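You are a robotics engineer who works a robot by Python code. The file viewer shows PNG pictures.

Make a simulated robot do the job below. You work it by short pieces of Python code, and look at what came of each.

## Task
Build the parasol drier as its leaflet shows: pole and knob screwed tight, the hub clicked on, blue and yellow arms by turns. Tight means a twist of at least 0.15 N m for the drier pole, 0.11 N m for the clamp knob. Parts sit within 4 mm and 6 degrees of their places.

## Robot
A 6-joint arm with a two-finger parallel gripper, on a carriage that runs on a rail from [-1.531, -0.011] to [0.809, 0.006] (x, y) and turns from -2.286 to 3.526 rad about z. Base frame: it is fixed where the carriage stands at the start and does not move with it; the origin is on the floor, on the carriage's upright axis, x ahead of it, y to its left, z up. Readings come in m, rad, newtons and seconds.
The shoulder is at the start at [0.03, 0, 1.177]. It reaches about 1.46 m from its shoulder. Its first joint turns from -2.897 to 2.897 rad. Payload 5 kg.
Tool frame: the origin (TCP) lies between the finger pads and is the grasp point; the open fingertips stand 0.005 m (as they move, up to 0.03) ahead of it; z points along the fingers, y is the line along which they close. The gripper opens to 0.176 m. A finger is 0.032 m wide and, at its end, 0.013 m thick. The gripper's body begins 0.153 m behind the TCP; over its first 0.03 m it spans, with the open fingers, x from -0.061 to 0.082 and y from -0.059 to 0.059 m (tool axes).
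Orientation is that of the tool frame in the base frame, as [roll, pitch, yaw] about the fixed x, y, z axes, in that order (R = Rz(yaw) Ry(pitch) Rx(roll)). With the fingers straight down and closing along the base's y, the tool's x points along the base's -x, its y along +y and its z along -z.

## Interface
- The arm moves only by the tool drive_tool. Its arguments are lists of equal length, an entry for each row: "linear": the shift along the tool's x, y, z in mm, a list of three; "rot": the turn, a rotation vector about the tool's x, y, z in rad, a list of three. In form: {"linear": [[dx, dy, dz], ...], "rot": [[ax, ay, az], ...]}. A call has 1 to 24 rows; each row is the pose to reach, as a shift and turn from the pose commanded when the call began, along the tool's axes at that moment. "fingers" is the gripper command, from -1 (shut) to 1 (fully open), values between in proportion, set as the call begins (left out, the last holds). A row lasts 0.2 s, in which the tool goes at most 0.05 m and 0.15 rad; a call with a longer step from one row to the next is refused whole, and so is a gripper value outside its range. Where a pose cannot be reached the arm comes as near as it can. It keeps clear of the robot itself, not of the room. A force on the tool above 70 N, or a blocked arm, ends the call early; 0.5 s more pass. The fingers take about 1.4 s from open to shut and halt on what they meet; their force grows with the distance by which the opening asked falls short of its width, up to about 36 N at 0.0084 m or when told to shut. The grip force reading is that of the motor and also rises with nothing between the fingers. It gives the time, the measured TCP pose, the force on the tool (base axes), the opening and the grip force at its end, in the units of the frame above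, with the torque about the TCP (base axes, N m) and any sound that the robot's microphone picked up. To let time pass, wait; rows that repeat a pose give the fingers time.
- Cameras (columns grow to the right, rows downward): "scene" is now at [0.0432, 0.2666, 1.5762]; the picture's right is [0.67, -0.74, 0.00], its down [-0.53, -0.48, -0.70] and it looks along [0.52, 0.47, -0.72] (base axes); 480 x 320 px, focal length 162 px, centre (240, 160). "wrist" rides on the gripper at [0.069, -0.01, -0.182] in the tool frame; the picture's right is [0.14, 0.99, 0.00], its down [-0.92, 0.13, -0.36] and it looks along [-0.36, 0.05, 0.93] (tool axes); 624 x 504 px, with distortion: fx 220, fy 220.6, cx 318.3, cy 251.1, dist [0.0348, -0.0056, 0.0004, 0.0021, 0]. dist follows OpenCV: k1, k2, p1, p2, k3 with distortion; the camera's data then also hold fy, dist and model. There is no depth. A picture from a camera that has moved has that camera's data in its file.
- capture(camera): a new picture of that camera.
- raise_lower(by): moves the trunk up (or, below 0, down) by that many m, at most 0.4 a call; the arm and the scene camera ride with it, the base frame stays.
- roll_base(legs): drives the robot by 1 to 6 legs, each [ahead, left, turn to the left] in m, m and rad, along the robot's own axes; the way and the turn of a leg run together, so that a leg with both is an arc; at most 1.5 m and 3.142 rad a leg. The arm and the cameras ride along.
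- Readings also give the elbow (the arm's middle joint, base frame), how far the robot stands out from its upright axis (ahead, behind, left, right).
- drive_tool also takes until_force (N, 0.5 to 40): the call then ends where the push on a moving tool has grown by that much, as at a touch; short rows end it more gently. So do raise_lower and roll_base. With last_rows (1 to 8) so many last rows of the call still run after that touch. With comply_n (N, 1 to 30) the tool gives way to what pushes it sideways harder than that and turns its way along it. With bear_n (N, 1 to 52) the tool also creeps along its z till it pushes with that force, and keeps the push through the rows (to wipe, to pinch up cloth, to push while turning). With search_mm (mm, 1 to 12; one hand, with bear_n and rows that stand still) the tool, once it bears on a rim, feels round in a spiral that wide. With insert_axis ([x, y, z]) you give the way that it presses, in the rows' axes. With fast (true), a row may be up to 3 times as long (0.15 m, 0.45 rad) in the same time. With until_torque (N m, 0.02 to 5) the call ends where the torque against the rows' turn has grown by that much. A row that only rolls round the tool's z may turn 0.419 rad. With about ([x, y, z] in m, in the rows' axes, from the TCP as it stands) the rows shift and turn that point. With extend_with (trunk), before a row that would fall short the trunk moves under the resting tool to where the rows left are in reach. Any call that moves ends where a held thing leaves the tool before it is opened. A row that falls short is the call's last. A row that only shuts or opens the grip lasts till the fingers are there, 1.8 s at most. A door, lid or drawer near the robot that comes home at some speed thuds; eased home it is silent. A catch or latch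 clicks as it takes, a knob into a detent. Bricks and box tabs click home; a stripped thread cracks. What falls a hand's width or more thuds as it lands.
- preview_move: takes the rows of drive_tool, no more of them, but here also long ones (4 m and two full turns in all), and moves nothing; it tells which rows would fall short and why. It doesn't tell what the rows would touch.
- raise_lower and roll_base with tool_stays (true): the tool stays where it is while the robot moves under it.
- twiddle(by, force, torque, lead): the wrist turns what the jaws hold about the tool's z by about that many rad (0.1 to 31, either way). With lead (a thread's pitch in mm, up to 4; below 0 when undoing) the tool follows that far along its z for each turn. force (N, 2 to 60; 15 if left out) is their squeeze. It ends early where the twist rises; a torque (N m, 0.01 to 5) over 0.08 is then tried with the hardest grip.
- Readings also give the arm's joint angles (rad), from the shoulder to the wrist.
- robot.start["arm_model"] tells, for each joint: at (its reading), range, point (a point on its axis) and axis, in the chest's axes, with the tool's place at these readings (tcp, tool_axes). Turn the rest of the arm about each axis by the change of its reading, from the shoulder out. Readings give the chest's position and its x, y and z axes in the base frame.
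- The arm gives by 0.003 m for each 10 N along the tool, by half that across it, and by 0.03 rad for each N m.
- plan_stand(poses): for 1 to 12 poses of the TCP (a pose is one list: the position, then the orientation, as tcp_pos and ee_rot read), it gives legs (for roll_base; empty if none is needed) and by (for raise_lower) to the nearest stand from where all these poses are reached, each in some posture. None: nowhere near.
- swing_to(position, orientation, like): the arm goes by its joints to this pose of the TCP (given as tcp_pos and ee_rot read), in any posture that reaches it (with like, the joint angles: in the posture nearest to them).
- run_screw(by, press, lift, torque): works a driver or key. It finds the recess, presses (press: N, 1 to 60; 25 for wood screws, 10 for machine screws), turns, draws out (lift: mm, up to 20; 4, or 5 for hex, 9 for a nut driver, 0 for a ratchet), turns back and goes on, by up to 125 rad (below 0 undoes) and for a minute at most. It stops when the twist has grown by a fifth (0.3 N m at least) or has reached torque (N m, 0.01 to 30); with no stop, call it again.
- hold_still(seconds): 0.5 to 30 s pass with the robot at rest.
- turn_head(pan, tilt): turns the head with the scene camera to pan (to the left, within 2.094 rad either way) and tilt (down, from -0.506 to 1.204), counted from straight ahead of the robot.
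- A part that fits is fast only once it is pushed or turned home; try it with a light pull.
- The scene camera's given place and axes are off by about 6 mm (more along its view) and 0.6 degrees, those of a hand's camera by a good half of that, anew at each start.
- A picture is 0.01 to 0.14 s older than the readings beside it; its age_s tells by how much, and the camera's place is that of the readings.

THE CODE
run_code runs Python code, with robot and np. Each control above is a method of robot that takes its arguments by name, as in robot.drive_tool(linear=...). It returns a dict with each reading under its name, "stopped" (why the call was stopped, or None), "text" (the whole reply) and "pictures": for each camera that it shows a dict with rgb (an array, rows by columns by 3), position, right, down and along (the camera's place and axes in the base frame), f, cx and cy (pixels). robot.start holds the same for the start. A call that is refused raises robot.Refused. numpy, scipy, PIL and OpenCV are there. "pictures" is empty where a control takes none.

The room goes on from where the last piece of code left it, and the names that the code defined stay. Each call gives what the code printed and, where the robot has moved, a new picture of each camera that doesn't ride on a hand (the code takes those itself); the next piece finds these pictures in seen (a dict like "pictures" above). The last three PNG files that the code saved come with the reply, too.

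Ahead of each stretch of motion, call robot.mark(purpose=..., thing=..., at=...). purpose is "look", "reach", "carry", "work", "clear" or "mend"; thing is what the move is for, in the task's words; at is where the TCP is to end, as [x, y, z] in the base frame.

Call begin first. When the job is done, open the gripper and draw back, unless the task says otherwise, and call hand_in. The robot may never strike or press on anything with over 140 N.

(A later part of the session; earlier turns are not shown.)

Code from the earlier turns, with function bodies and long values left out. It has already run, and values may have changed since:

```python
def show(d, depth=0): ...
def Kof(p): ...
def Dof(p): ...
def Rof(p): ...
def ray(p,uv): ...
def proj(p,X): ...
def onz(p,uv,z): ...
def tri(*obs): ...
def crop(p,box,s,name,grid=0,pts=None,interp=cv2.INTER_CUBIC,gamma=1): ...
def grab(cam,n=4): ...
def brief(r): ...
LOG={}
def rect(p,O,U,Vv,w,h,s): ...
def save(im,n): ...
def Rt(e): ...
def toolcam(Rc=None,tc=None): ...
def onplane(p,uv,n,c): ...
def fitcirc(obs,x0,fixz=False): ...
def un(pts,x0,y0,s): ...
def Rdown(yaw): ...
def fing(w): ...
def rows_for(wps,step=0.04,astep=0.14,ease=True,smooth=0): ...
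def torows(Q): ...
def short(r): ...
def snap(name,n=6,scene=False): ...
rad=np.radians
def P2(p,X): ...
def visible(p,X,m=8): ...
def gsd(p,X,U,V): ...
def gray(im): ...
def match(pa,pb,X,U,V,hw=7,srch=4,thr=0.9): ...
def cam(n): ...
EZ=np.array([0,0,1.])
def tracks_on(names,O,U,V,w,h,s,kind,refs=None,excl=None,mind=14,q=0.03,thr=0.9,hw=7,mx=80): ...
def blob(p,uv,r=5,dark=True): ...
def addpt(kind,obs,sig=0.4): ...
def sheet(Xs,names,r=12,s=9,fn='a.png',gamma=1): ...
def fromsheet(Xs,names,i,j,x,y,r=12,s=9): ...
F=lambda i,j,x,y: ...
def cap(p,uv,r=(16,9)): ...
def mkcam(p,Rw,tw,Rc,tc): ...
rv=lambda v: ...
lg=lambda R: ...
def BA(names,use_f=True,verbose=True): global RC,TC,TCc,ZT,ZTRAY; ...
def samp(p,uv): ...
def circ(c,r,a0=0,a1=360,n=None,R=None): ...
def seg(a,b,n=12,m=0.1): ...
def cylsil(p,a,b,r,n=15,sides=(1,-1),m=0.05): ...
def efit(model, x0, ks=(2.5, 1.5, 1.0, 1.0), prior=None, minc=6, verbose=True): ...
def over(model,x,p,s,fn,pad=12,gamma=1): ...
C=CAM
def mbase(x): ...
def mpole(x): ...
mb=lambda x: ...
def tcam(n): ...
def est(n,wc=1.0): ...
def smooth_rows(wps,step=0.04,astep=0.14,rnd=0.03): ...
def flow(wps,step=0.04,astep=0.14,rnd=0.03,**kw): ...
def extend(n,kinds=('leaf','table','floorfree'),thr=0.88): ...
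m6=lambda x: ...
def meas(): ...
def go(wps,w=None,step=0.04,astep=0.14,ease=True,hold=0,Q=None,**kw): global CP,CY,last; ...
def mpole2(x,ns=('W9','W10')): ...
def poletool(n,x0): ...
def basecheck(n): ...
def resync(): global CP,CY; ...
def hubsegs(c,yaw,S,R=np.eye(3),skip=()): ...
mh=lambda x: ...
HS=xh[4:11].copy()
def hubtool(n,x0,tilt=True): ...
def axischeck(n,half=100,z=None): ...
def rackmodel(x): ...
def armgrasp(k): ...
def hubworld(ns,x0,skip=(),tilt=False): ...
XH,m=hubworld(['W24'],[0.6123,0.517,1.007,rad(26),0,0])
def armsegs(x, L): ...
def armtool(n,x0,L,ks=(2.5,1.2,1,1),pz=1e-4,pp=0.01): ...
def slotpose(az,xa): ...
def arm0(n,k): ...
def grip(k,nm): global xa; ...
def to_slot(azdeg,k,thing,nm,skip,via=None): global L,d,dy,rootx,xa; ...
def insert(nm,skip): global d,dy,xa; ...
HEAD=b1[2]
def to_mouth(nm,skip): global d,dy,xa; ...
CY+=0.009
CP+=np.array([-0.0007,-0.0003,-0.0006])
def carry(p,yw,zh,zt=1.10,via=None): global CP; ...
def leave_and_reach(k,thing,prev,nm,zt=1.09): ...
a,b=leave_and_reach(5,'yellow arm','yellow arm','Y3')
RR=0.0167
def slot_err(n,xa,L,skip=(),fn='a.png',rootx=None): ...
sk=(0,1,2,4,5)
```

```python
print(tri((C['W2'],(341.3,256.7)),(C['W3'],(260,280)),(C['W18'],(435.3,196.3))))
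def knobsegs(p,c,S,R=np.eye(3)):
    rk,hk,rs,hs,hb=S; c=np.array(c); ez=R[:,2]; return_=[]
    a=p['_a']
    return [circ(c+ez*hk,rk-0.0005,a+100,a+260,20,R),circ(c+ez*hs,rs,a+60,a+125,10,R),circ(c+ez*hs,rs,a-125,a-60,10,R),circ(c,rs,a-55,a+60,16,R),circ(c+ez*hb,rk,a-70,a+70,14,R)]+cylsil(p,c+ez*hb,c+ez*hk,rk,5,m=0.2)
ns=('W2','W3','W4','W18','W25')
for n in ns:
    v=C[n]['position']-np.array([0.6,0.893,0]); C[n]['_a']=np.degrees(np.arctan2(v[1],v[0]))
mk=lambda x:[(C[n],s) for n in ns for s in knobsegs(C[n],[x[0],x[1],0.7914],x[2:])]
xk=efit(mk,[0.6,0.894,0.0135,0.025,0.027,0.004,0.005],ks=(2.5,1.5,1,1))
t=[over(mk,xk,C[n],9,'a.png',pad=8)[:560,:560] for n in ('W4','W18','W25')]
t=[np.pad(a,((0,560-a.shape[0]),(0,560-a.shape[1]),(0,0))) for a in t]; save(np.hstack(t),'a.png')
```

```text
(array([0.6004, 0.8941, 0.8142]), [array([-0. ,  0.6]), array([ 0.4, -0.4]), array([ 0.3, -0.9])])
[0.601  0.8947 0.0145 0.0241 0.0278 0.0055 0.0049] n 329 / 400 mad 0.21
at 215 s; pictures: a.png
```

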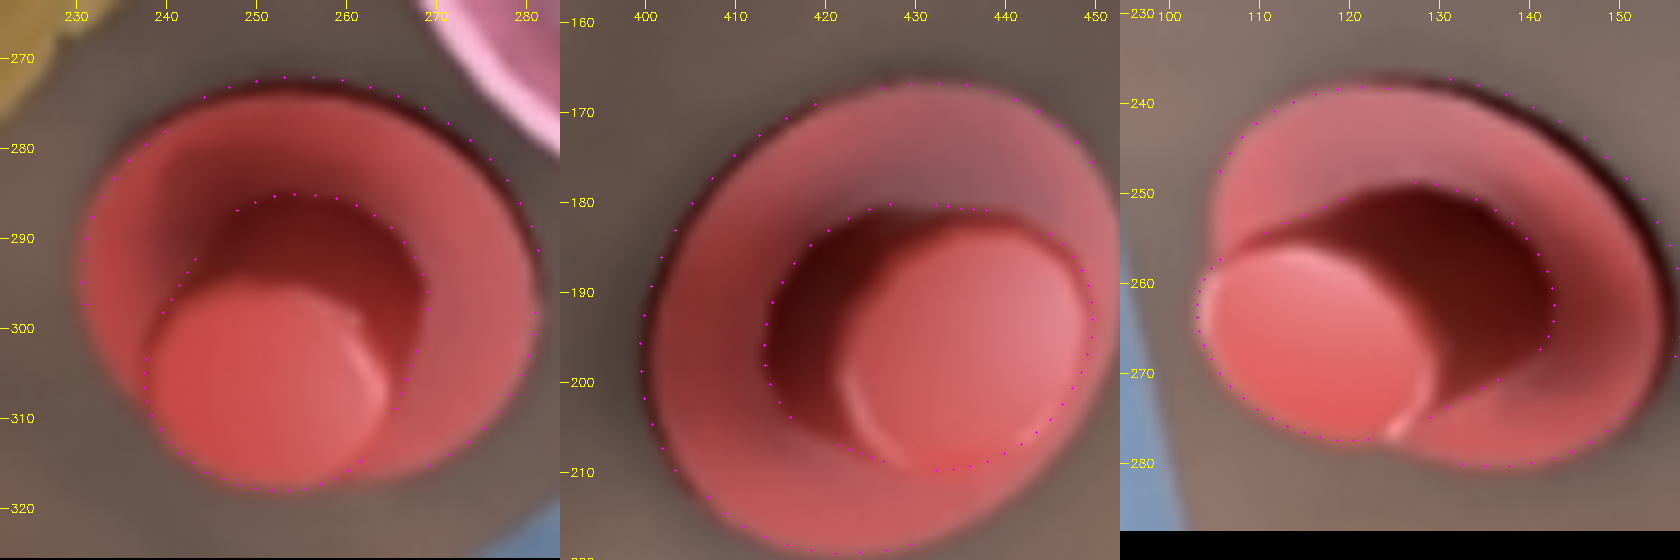

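```python
KS=xk[2:].copy()
robot.mark(purpose='clear',thing='yellow arm',at=[CP[0],CP[1],1.07])
go([[*CP,CY]],w=0.0175)
go([[CP[0],CP[1],1.068,CY]],step=0.02)
a=snap('K0'); crop(a,(60,0,600,400),2.5,'a.png',20)
TILT=[np.array([0.007,0.003,0])]
def torows(Q):
    R=Rdown(CY); T=TILT.pop() if TILT else None
    if T is None:
        return [(R.T@(q[:3]-CP)*1000).round(3).tolist() for q in Q],[[0.,0.,float(-(q[3]-CY))] for q in Q]
    R=rv(-T)@R
    return [(R.T@(q[:3]-CP)*1000).round(3).tolist() for q in Q],[lg(R.T@Rdown(q[3])).tolist() for q in Q]
g=xk[:2]-[0.0005,0.0005]
robot.mark(purpose='reach',thing='clamp knob',at=[*g,0.831])
flow([[CP[0],CP[1],1.092,CY+0.05],[0.61,0.80,1.088,rad(215)],[*g,0.93,rad(270)],[*g,0.858,rad(270)]],w=0.052,rnd=0.06)
b=snap('K1')
def knobtool(n,x0,ks=(2.5,1.2,1,1),pz=1e-4):
    c=tcam(n); F=np.diag([1.,-1,-1]); rk,hk,rs,hs,hb=KS
    m=lambda x:[(c,circ(x[:3]-EZ*hk,rk-0.0005,110,250,24,F)),(c,circ(x[:3],rs,-40,45,20,F)),(c,circ(x[:3]-EZ*hs,rs,150,215,14,F)),(c,circ(x[:3]-EZ*hb,rk,-60,65,16,F))]
    return efit(m,x0,ks=ks,prior=[1,1,pz]),m,c
def knob0(n):
    cw=est(n,0); return cw['Rw'].T@(np.r_[xk[:2],0.7914]-cw['tw'])
print(knob0('K1')); kt,m,c=knobtool('K1',knob0('K1')); over(m,kt,c,9,'b.png',pad=30)
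```

```text
clock: 216.3 | tcp_pos: [0.6639, 0.4813, 1.0361] | ee_rot: [-3.137, 0.013, 2.547] | force: [-0.8, 0.0, -0.2] | mean force: [-0.4, 0.24, 0.29] | ft_torque: [-0.01, -0.01, 0.0] | opening: 0.0167 | grip_force: 0.1 | joint angles: [-0.529, 0.194, 0.0, 2.36, -0.009, 0.6, 2.45] | joints allow a turn about the tool's z of: [0.524, -5.411]
cmd [0.6637 0.4811 1.0365] 2.5436 err mm [ 0.2  0.2 -0.4]
clock: 217.3 | tcp_pos: [0.6652, 0.4827, 1.0679] | ee_rot: [-3.137, 0.011, 2.547] | force: [-0.3, 0.4, 0.3] | ft_torque: [0.04, -0.03, -0.03] | opening: 0.0167 | grip_force: 0.1 | joint angles: [-0.527, 0.15, 0.0, 2.325, -0.007, 0.677, 2.449] | joints allow a turn about the tool's z of: [0.524, -5.411]
cmd [0.6637 0.4811 1.068 ] 2.5436 err mm [ 1.5  1.6 -0.1]
K0 tcp by cam - cmd mm [ 3.4  0.9 -1. ] rot mrad [-6.1 -8.2  2.6]
clock: 221.6 | tcp_pos: [0.5999, 0.8924, 0.8567] | ee_rot: [-3.141, -0.007, -1.565] | force: [0.8, -0.8, 0.6] | ft_torque: [0.03, 0.0, -0.01] | opening: 0.052 | grip_force: 0.1 | joint angles: [-0.468, 0.86, 0.0, 1.517, 0.0, 0.77, 0.211] | joints allow a turn about the tool's z of: [2.793, -3.142]
cmd [0.6005 0.8942 0.858 ] -1.5708 err mm [-0.6 -1.8 -1.3]
K1 tcp by cam - cmd mm [-1.2 -1.9 -3.6] rot mrad [-4.8 -1.8  4.3]
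[-0.0027 -0.0013  0.0641]
[-0.0027 -0.0005  0.0642] n 67 / 74 mad 0.19
at 222 s; pictures: scene, a.png, b.png
```

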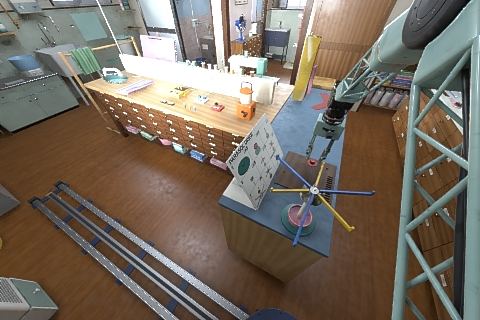

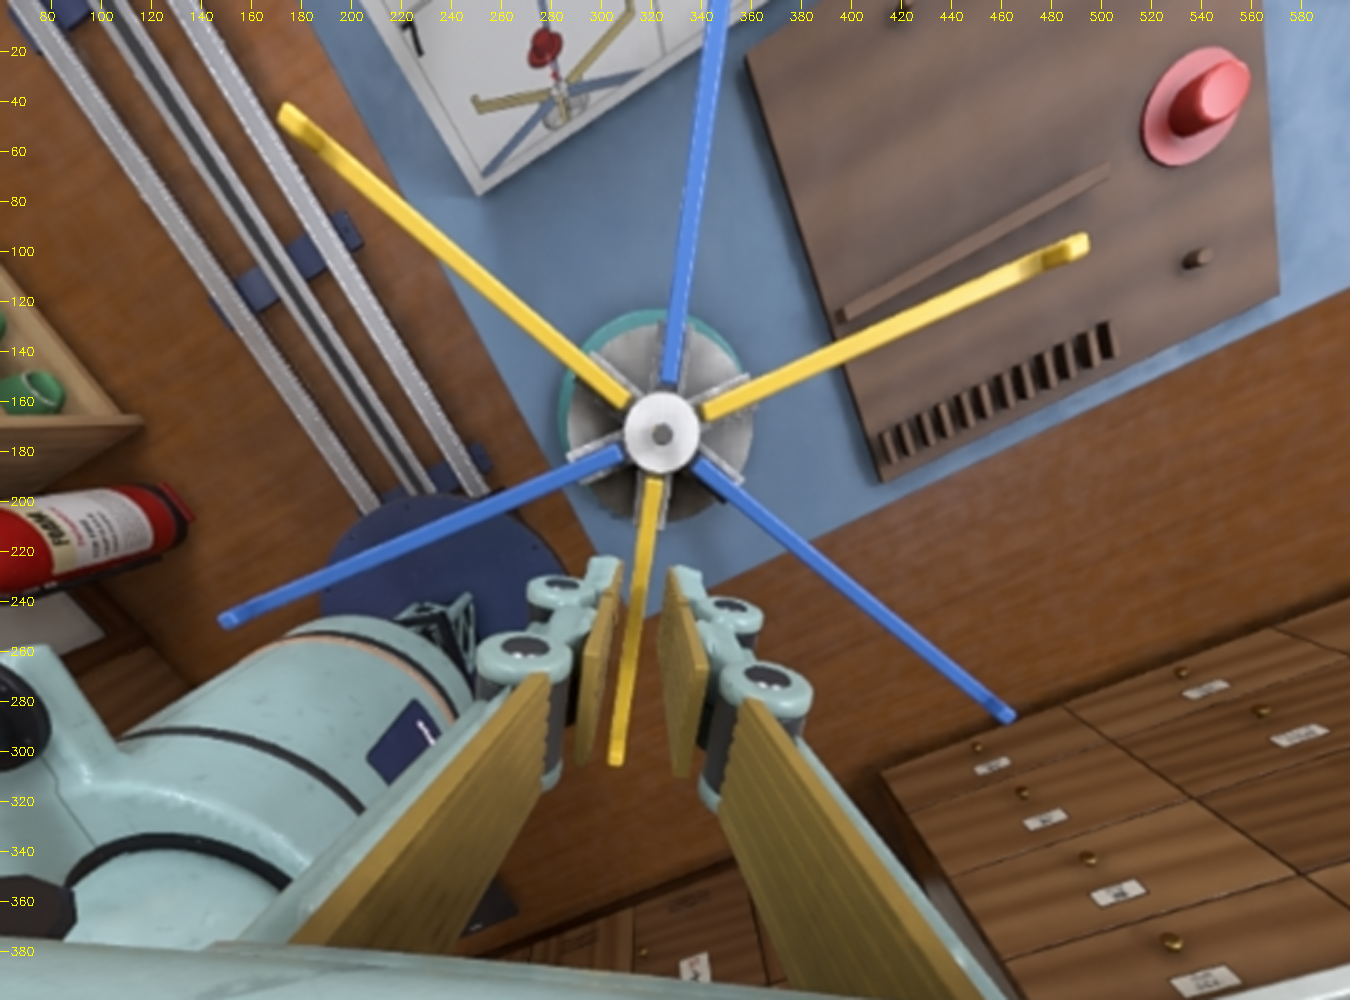

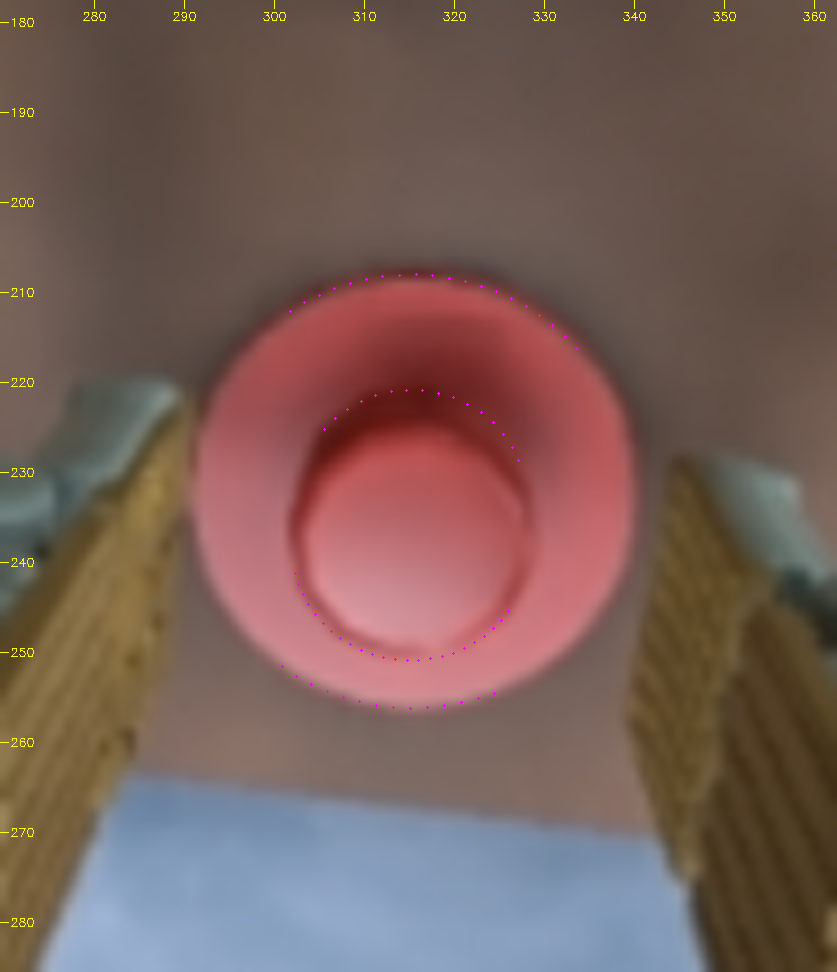

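```python
d=Rdown(CY)@np.array([kt[0],kt[1],0])
go([[*(CP+0.8*d)[:2],0.8315,CY]],step=0.011)
snap('K2'); print(knob0('K2')); kt,m,c=knobtool('K2',knob0('K2'))
d=Rdown(CY)@np.array([kt[0],kt[1],0]); assert np.linalg.norm(d)<0.003
if np.linalg.norm(d)>0.0005: go([[*(CP+0.8*d),CY]],w=0.018,hold=3)
else: go([[*CP,CY]],w=0.018)
snap('K3'); kt,m,c=knobtool('K3',[0,0,(kt[2]+knob0('K3')[2])/2]); over(m,kt,c,9,'b.png',pad=30)
```

```text
clock: 222.7 | tcp_pos: [0.6014, 0.8954, 0.8286] | ee_rot: [-3.141, -0.006, -1.567] | force: [-0.1, 0.0, -0.2] | ft_torque: [-0.02, 0.01, -0.02] | opening: 0.052 | grip_force: 0.1 | joint angles: [-0.466, 0.89, 0.0, 1.515, 0.002, 0.74, 0.211] | joints allow a turn about the tool's z of: [2.793, -3.142]
cmd [0.6009 0.8964 0.8315] -1.5708 err mm [ 0.5 -1.  -2.9]
K2 tcp by cam - cmd mm [-0.2 -0.7 -1.4] rot mrad [-5.  -0.2  2.8]
[0.0006 0.0001 0.0379]
[0.0005 0.0004 0.0392] n 66 / 74 mad 0.16
clock: 224.3 | tcp_pos: [0.601, 0.8953, 0.8295] | ee_rot: [-3.141, -0.006, -1.567] | force: [0.2, -0.3, -0.2] | mean force: [0.24, 0.07, 0.1] | ft_torque: [-0.04, -0.01, 0.02] | opening: 0.0293 | grip_force: 34.5 | joint angles: [-0.468, 0.89, 0.0, 1.515, 0.002, 0.738, 0.213] | joints allow a turn about the tool's z of: [2.793, -3.142]
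cmd [0.6006 0.896  0.8315] -1.5708 err mm [ 0.4 -0.7 -2. ]
K3 tcp by cam - cmd mm [-0.3 -0.8 -3.2] rot mrad [-2.4  1.3  2. ]
[-0.0001  0.0001  0.0396] n 68 / 74 mad 0.2
at 224 s; pictures: scene, b.png
```

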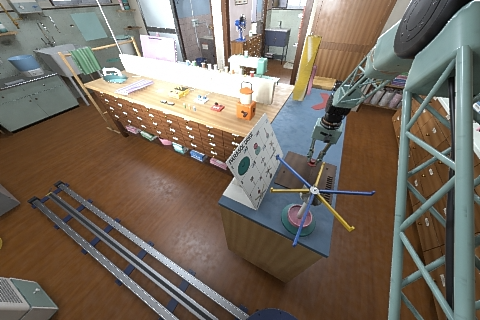

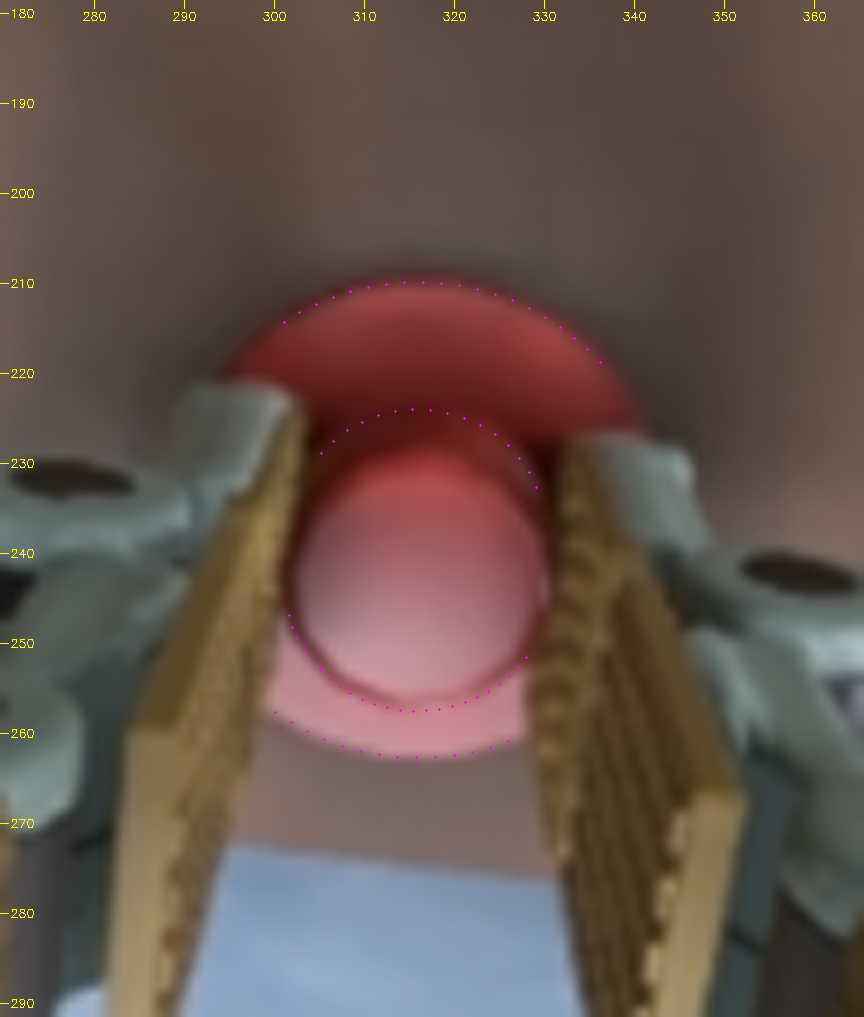

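```python
kt[2]=0.038
p=np.array([0.6125,0.5166])-[0.0007,0.0003]
robot.mark(purpose='carry',thing='clamp knob',at=[*p,1.063])
c0=CP.copy(); Q1=[[c0[0],c0[1],c0[2]+dz,CY] for dz in (0.008,0.025)]
CP=np.array(Q1[-1][:3]); Q2=smooth_rows([[c0[0],c0[1]-0.01,0.92,rad(278)],[0.605,0.78,1.11,rad(315)],[*p,1.11,rad(356)],[*p,1.086,rad(356)]],rnd=0.04); CP=c0
go(None,Q=np.vstack([Q1,Q2,[[*p,1.080,rad(356)],[*p,1.078,rad(356)]]]))
snap('K4')
def star(n,fn='a.png'):
    global kt
    kt,mk_,c=knobtool(n,kt,ks=(1.5,1,1),pz=1e-5); cw=est(n); F=np.diag([1.,-1,-1])
    zt=cw['Rw'].T@np.array([0,0,-1.]); Rh=rv(np.cross([0,0,1.],zt))@F; h0=cw['Rw'].T@(np.array([0.6125,0.5166,1.020])-cw['tw'])
    a0=XH[3]-LOG[n]['rot'][2]; A=[(k,(a0+k*np.pi/3+np.pi)%(2*np.pi)-np.pi) for k in range(6)]
    def mh(x):
        o=[]
        for k,a in A:
            if abs(a)>rad(80): continue
            e=Rh@np.array([np.cos(a+x[3]),np.sin(a+x[3]),0]); t=np.cross(Rh[:,2],e); s=np.sign(a); Lk=0.0164+(0.189 if k%2==0 else 0.1347)
            o+=[seg(x[:3]+e*0.033+t*s*0.0034,x[:3]+e*(Lk-0.02)+t*s*0.0034,25,0)]
            if abs(a)>0.25: o+=[seg(x[:3]+e*0.05-t*s*0.0034-Rh[:,2]*0.0115,x[:3]+e*(Lk-0.02)-t*s*0.0034-Rh[:,2]*0.0115,25,0)]
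        o+=[circ(x[:3]-Rh[:,2]*(0.0122+0.0192),0.041,np.degrees(a)+17,np.degrees(a)+43,10,Rh) for k,a in A if abs(a+np.pi/6)<rad(65)]
        return [(c,s) for s in o]
    h=efit(mh,[*h0,0],ks=(2,1.2,1,1),prior=[1,1,0.0003,1])
    d=cw['Rw']@(h[:3]-kt); print('hub-knob tool',((h[:3]-kt)*1e3).round(2),'world',(d*1e3).round(2),'hub world',cw['tw']+cw['Rw']@h[:3],'knob world',cw['tw']+cw['Rw']@kt)
    uv=np.vstack([P2(c,X) for q,(X,T) in mk_(kt)+mh(h)]); crop(c,(220,70,430,290),5,fn,10,uv)
    return d
d=star('K4')
```

```text
clock: 228.6 | tcp_pos: [0.6122, 0.5165, 1.0773] | ee_rot: [3.14, -0.001, -0.066] | force: [0.2, -0.1, -0.2] | ft_torque: [0.02, 0.0, -0.03] | opening: 0.0293 | grip_force: 35.3 | joint angles: [-0.604, 0.197, 0.0, 2.227, 0.0, 0.719, -1.154] | joints allow a turn about the tool's z of: [4.014, -1.745]
cmd [0.6118 0.5163 1.078 ] -0.0698 err mm [ 0.4  0.2 -0.7]
K4 tcp by cam - cmd mm [ 1.8 -0.7 -1.1] rot mrad [ 0.  -0.1  2.5]
[ 0.0009 -0.      0.038 ] n 68 / 74 mad 0.2
[-0.0002 -0.0003  0.0577 -0.004 ] n 114 / 130 mad 0.11
hub-knob tool [-1.06 -0.32 19.73] world [ -1.02   0.38 -19.73] hub world [0.6124 0.5164 1.0197] knob world [0.6134 0.516  1.0394]
at 229 s; pictures: scene, a.png
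```

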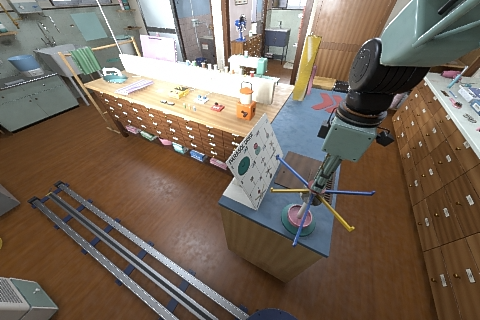

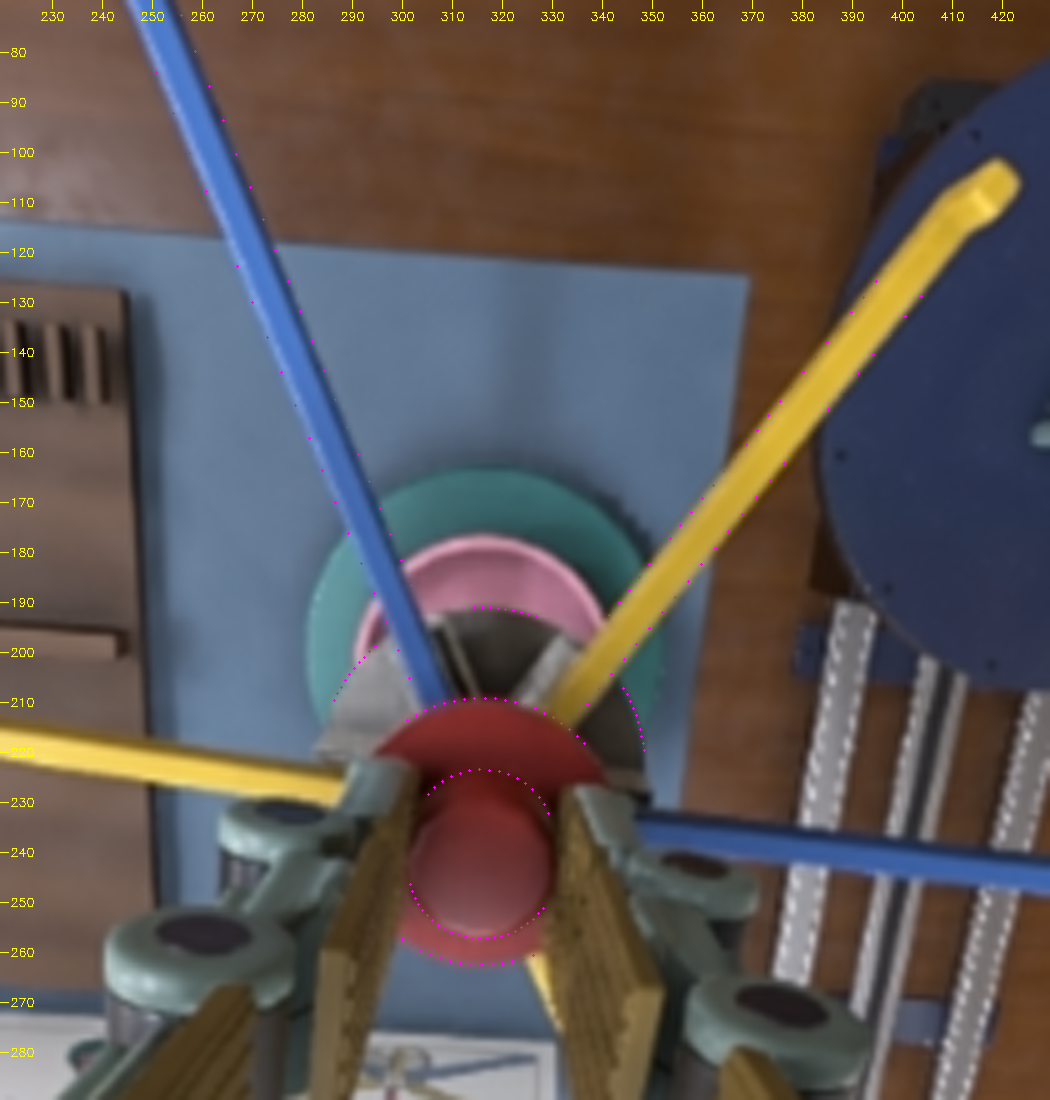

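```python
xy=CP[:2]+0.6*d[:2]
go([[*xy,1.074,CY],[*xy,1.057,CY]],step=0.003,until_force=4.0)
snap('K5'); d=star('K5')
```

```text
clock: 230.6 | tcp_pos: [0.6132, 0.5165, 1.0635] | ee_rot: [3.14, -0.001, -0.066] | force: [-1.2, 0.4, 0.3] | ft_torque: [0.01, 0.05, 0.02] | opening: 0.0293 | grip_force: 35.7 | joint angles: [-0.606, 0.213, 0.0, 2.243, 0.0, 0.688, -1.152] | joints allow a turn about the tool's z of: [4.014, -1.745] | stopped in row 7: the force on the tool changed by as much as was asked; the commanded pose now lies on the row's line, as far along as the tool got
cmd [0.6112 0.5165 1.0637] -0.0698 err mm [ 2.  -0.  -0.2]
K5 tcp by cam - cmd mm [-0.5  0.   0.2] rot mrad [-0.  -0.5  2.9]
[0.0009 0.0001 0.038 ] n 70 / 74 mad 0.2
[ 0.0007 -0.0002  0.0453 -0.0026] n 112 / 130 mad 0.11
hub-knob tool [-0.22 -0.29  7.27] world [-0.19  0.3  -7.27] hub world [0.6124 0.5166 1.0185] knob world [0.6126 0.5163 1.0257]
at 231 s; pictures: scene, a.png
```

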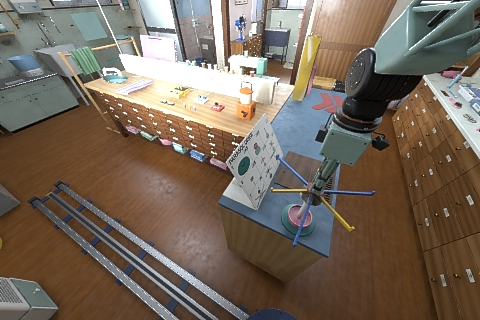

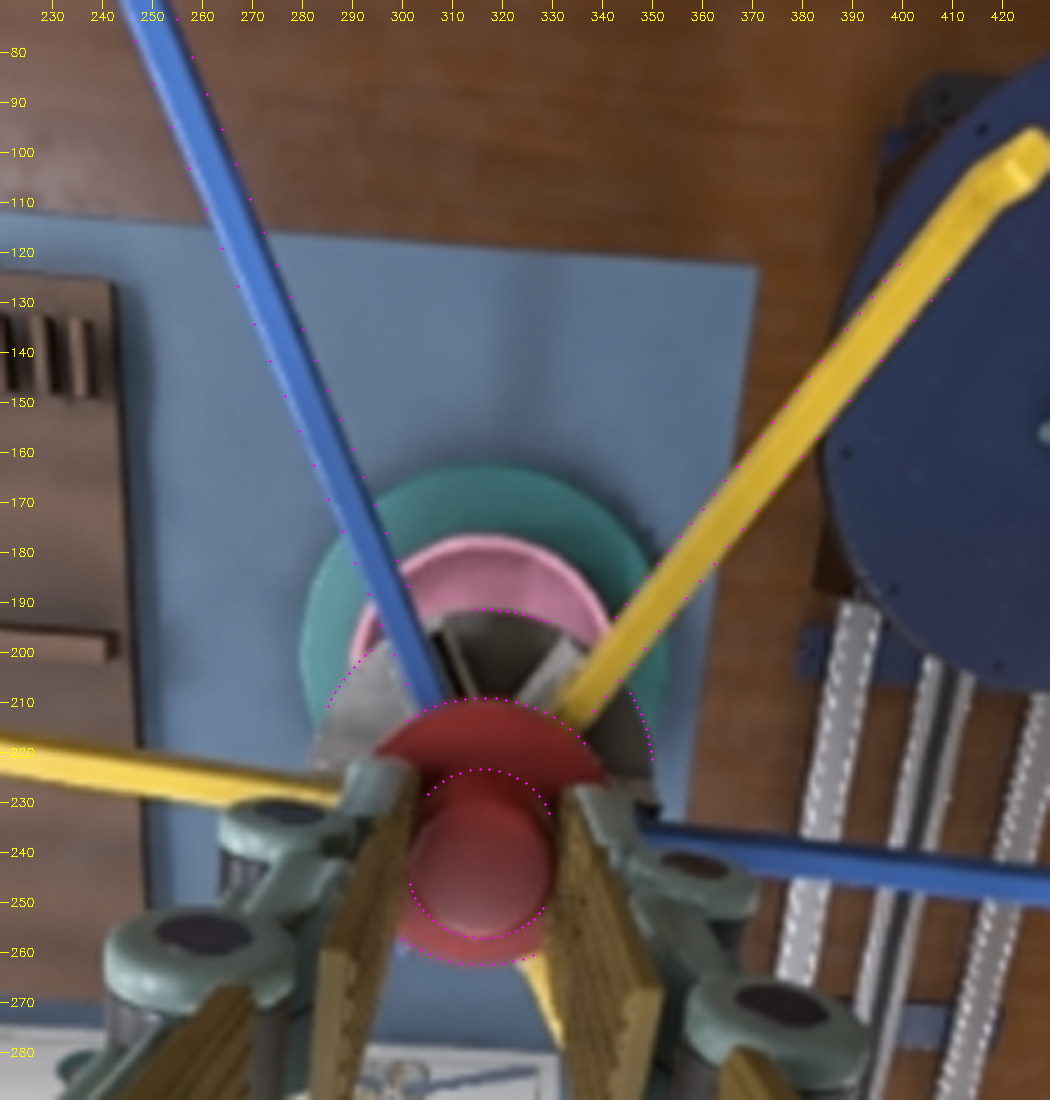

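```python
robot.mark(purpose='work',thing='clamp knob',at=[0.6124,0.5166,1.058])
Q=[[CP[0]+0.0003,CP[1],CP[2],CY-a] for a in [0.1]+list(np.arange(0.4,3.41,0.375))+[3.6]]
go(None,Q=Q,bear_n=4.0,until_torque=0.12)
CP[2]=meas()[2]
snap('K6'); d=star('K6')
```

```text
clock: 234.6 | tcp_pos: [0.6134, 0.5164, 1.0633] | ee_rot: [3.139, 0.008, 2.616] | force: [5.6, -1.0, 2.3] | ft_torque: [0.04, -0.1, 0.02] | opening: 0.0293 | grip_force: 35.1 | joint angles: [-0.607, 0.215, 0.0, 2.241, -0.01, 0.689, 2.461] | joints allow a turn about the tool's z of: [0.524, -5.411]
cmd [0.6115 0.5165 1.0637] 2.6134 err mm [ 1.9 -0.1 -0.4]
K6 tcp by cam - cmd mm [ 2.8 -0.9 -0.4] rot mrad [-1.2 -8.7  2.3]
[ 0.001  -0.0001  0.038 ] n 53 / 74 mad 0.29
[ 0.0014 -0.0003  0.045   0.0026] n 135 / 145 mad 0.2
hub-knob tool [ 0.39 -0.16  7.04] world [-0.35  0.05 -7.04] hub world [0.6121 0.5165 1.0179] knob world [0.6125 0.5165 1.0249]
at 235 s; pictures: scene, a.png
```

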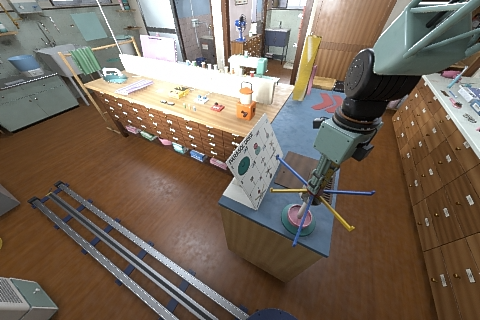

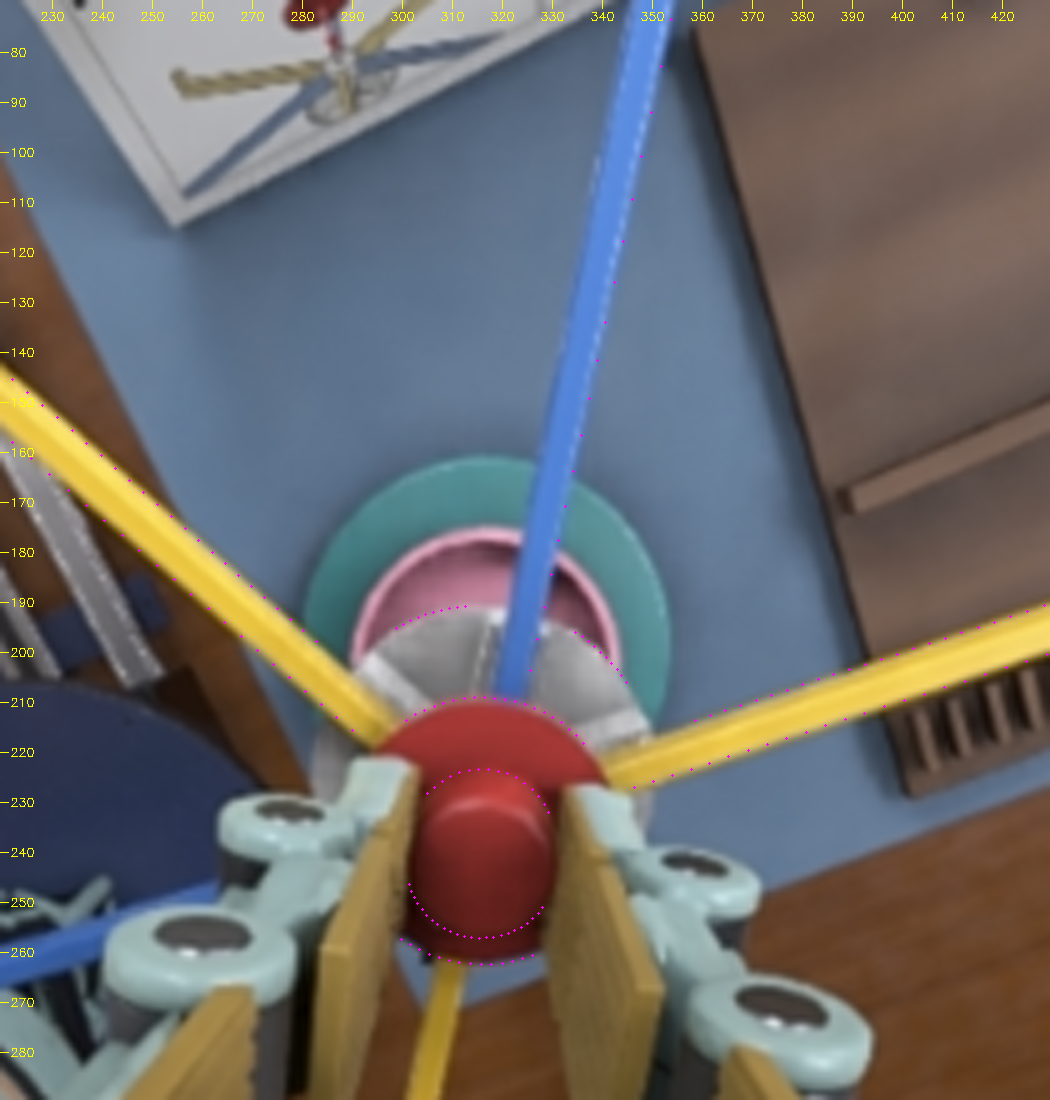

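```python
last=robot.twiddle(by=31.0,force=15,torque=0.17,lead=1.0); short(last); print(last['stopped'])
def resync():
    global CP,CY
    q=last['joint angles']; y=np.pi+HEAD-q[0]-q[6]-q[4]; CY=y+(last['ee_rot'][2]-y+np.pi)%(2*np.pi)-np.pi
    CP[2]=meas()[2]; print('resync',CP,np.degrees(CY),meas())
resync()
snap('K7'); d=star('K7')
```

```text
clock: 294.5 | tcp_pos: [0.6127, 0.5166, 1.0583] | ee_rot: [-3.14, 0.018, -1.989] | force: [-0.3, -0.8, 0.1] | mean force: [-0.11, -0.05, -0.33] | ft_torque: [-0.01, 0.02, 0.02] | opening: 0.0435 | grip_force: 0.0 | joint angles: [-0.611, 0.215, 0.0, 2.257, -0.019, 0.658, 0.794] | fingers rolled: 21.328 | strokes: 9 | stopped: the twist at the wrist rose to the torque asked for
the twist at the wrist rose to the torque asked for
resync [0.6115 0.5165 1.058 ] 246.03869454847927 [0.6126 0.5167 1.058 ]
K7 tcp by cam - cmd mm [ 1.   0.3 -0.3] rot mrad [13.7 -7.8  0.3]
[0.0006 0.0004 0.038 ] n 69 / 74 mad 0.2
[ 0.0003 -0.0002  0.0388 -0.0035] n 151 / 170 mad 0.21
hub-knob tool [-0.32 -0.61  0.77] world [ 0.69  0.05 -0.77] hub world [0.6126 0.5168 1.0192] knob world [0.6119 0.5168 1.02  ]
at 295 s; pictures: scene, a.png
```

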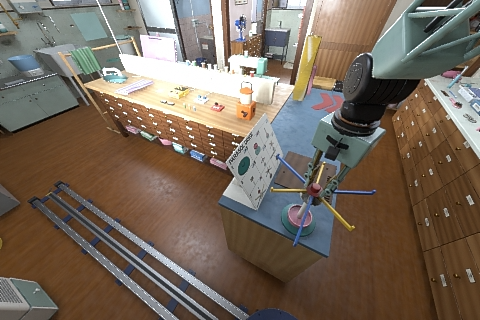

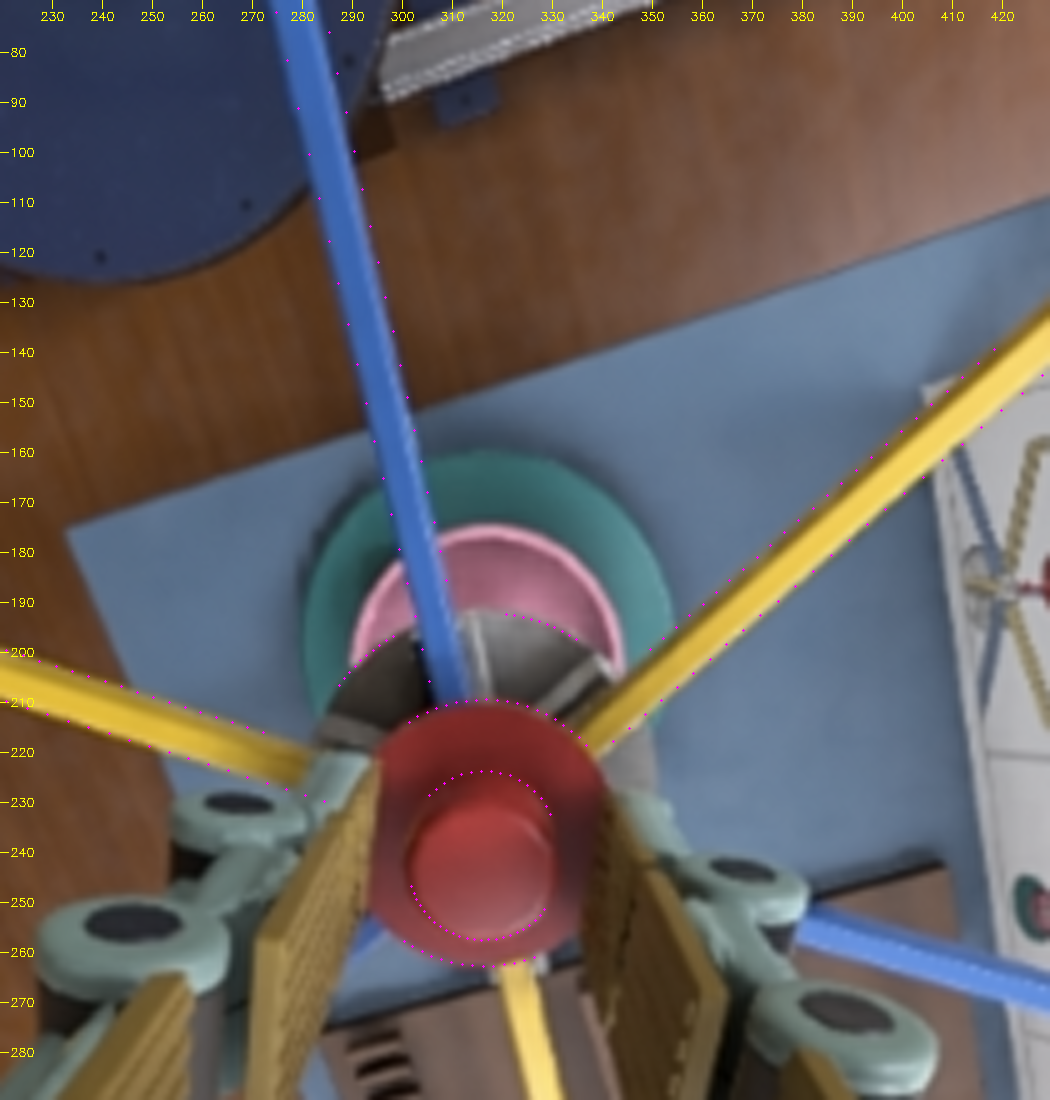

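```python
robot.mark(purpose='clear',thing='parasol drier',at=[0.64,0.53,1.22])
flow([[CP[0],CP[1],1.12,CY],[0.64,0.53,1.22,CY]],w=0.15,step=0.035)
f=snap('F',8,True); cw=est('F',0)
def mfin(x):
    o=[]; c=np.array([x[0],x[1],1.0197])
    for k in range(6):
        a=x[2+k]; e=np.array([np.cos(a),np.sin(a),0]); t=np.cross(EZ,e); Lk=0.0164+(0.189 if k%2==0 else 0.1347)
        s=np.sign((cw['position']-np.array([0.6125,0.5166,0]))@np.array([-np.sin(XH[3]+k*np.pi/3),np.cos(XH[3]+k*np.pi/3),0]))
        o+=[seg(c+e*0.045-t*s*0.0034,c+e*(Lk-0.01)-t*s*0.0034,15,0),seg(c+e*0.045+t*s*0.0034-EZ*0.0115,c+e*(Lk-0.01)+t*s*0.0034-EZ*0.0115,15,0),seg(c+e*Lk+t*0.002+EZ*0.011,c+e*Lk-t*0.002+EZ*0.011,2,0)]
    o+=[circ(c+EZ*0.004,0.0275,0,360,30)]
    return [(cw,s) for s in o]
xf=efit(mfin,[0.6125,0.5166]+[XH[3]+k*np.pi/3 for k in range(6)]); print(np.degrees(xf[2:]))
over(mfin,xf,cw,4,'a.png',pad=40)
crop(LOG['Fs'],(220,90,400,270),6,'b.png',20)
```

```text
clock: 296.2 | tcp_pos: [0.6401, 0.5284, 1.2211] | ee_rot: [3.138, 0.02, -1.988] | force: [0.2, -0.1, -0.8] | ft_torque: [-0.05, 0.01, 0.01] | opening: 0.1494 | grip_force: 0.0 | joint angles: [-0.552, 0.058, 0.0, 2.042, -0.012, 1.026, 0.726] | joints allow a turn about the tool's z of: [2.269, -3.665]
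cmd [0.64 0.53 1.22] -1.989 err mm [ 0.1 -1.6  1.1]
F tcp by cam - cmd mm [ 0.1 -2.3  0.6] rot mrad [16.2 -6.1 -1.4]
[0.6127 0.5167 0.4554 1.5042 2.5575 3.5839 4.6481 5.6874] n 200 / 222 mad 0.18
[ 26.0919  86.1865 146.533  205.3431 266.3151 325.8619]
at 296 s; pictures: scene, a.png, b.png
```

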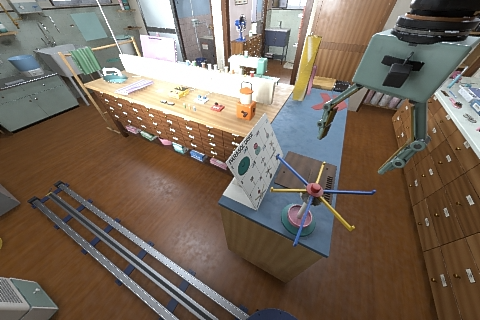

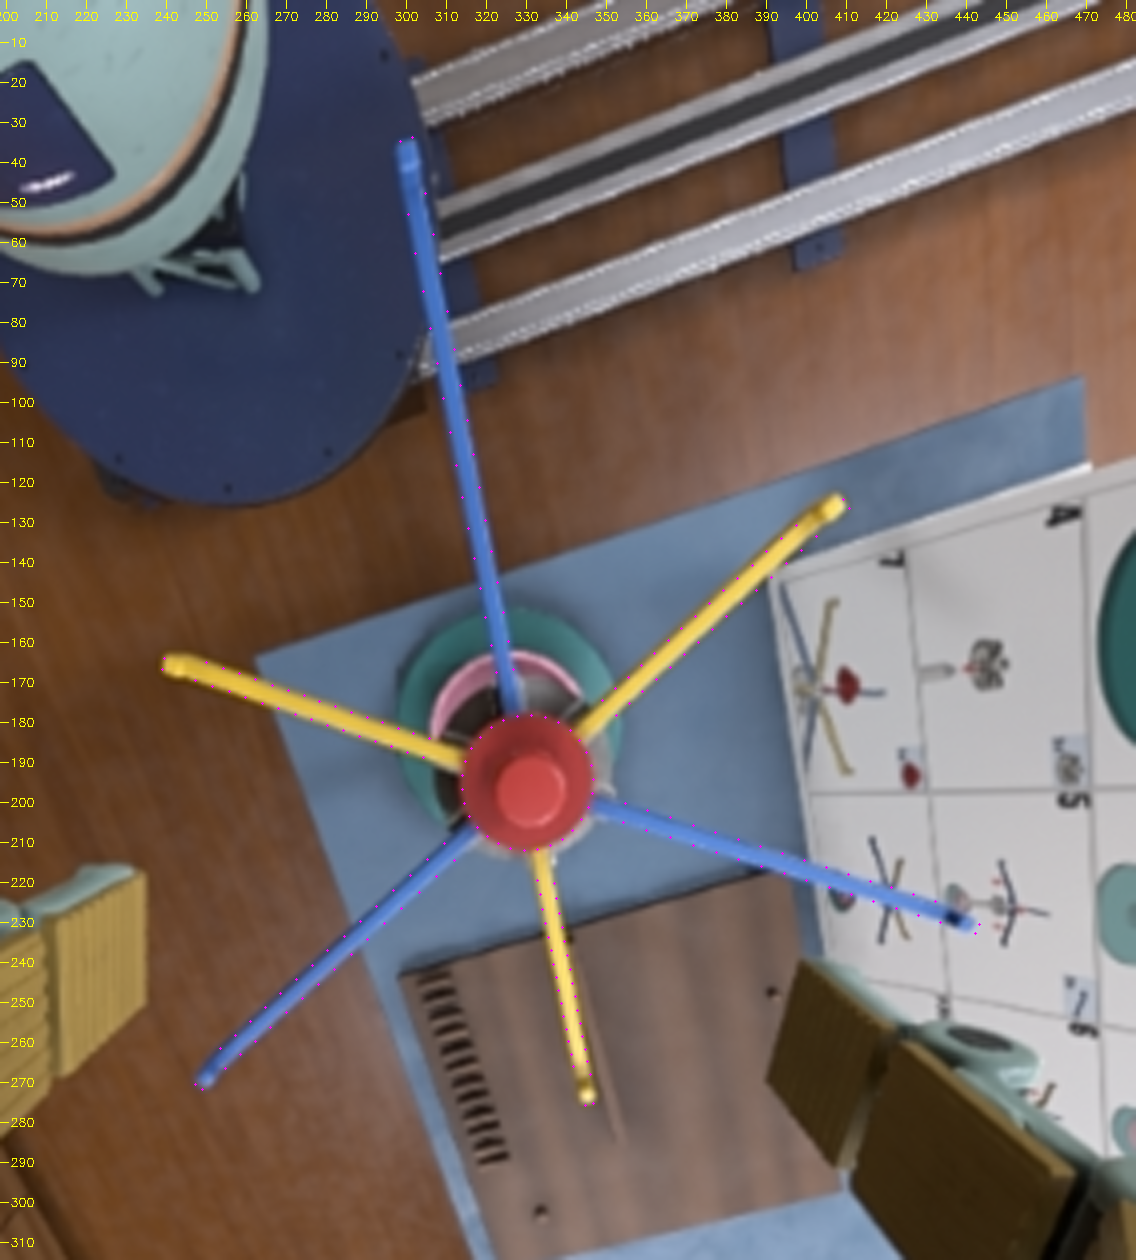

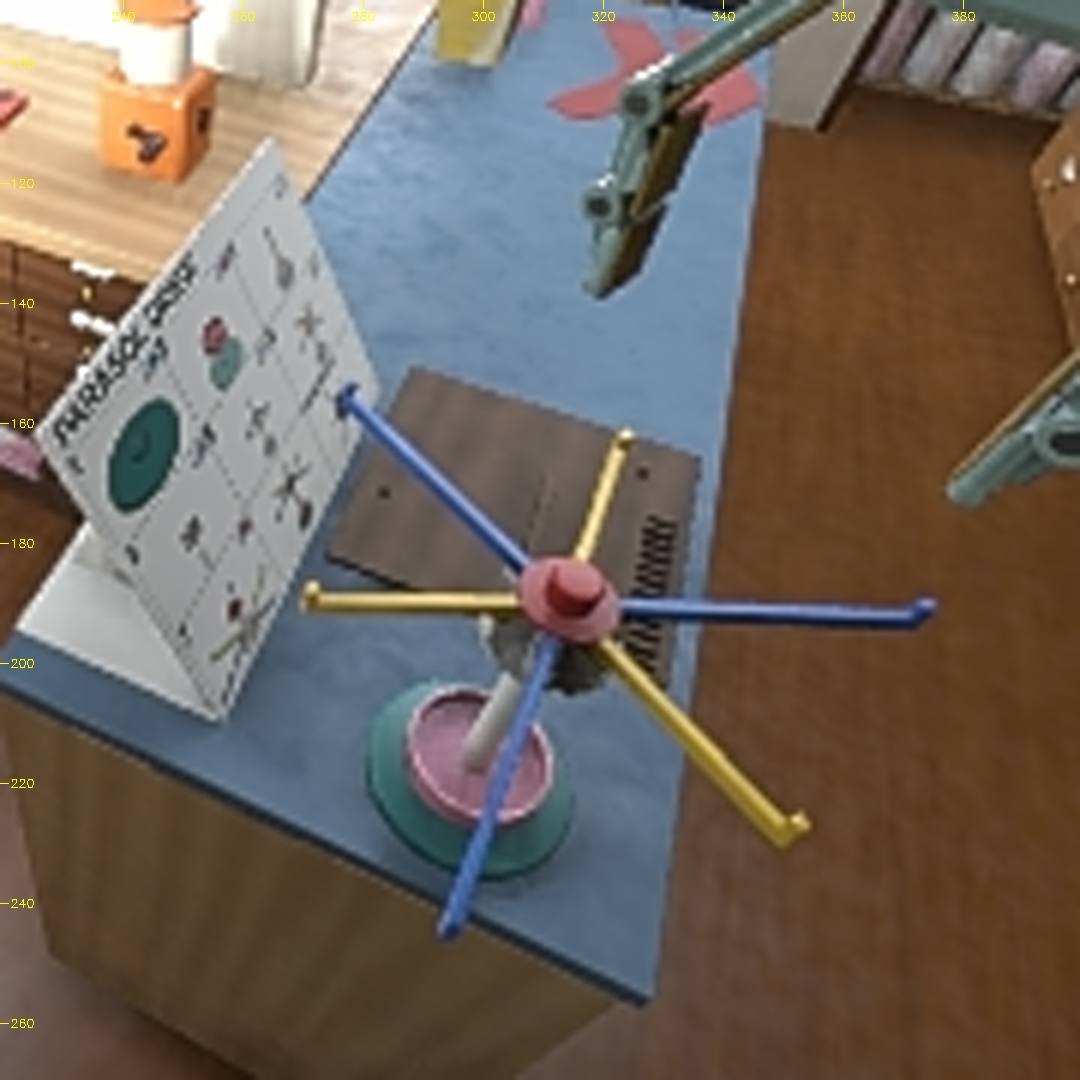

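Request:
hand_in()

```text
Handed in.
```

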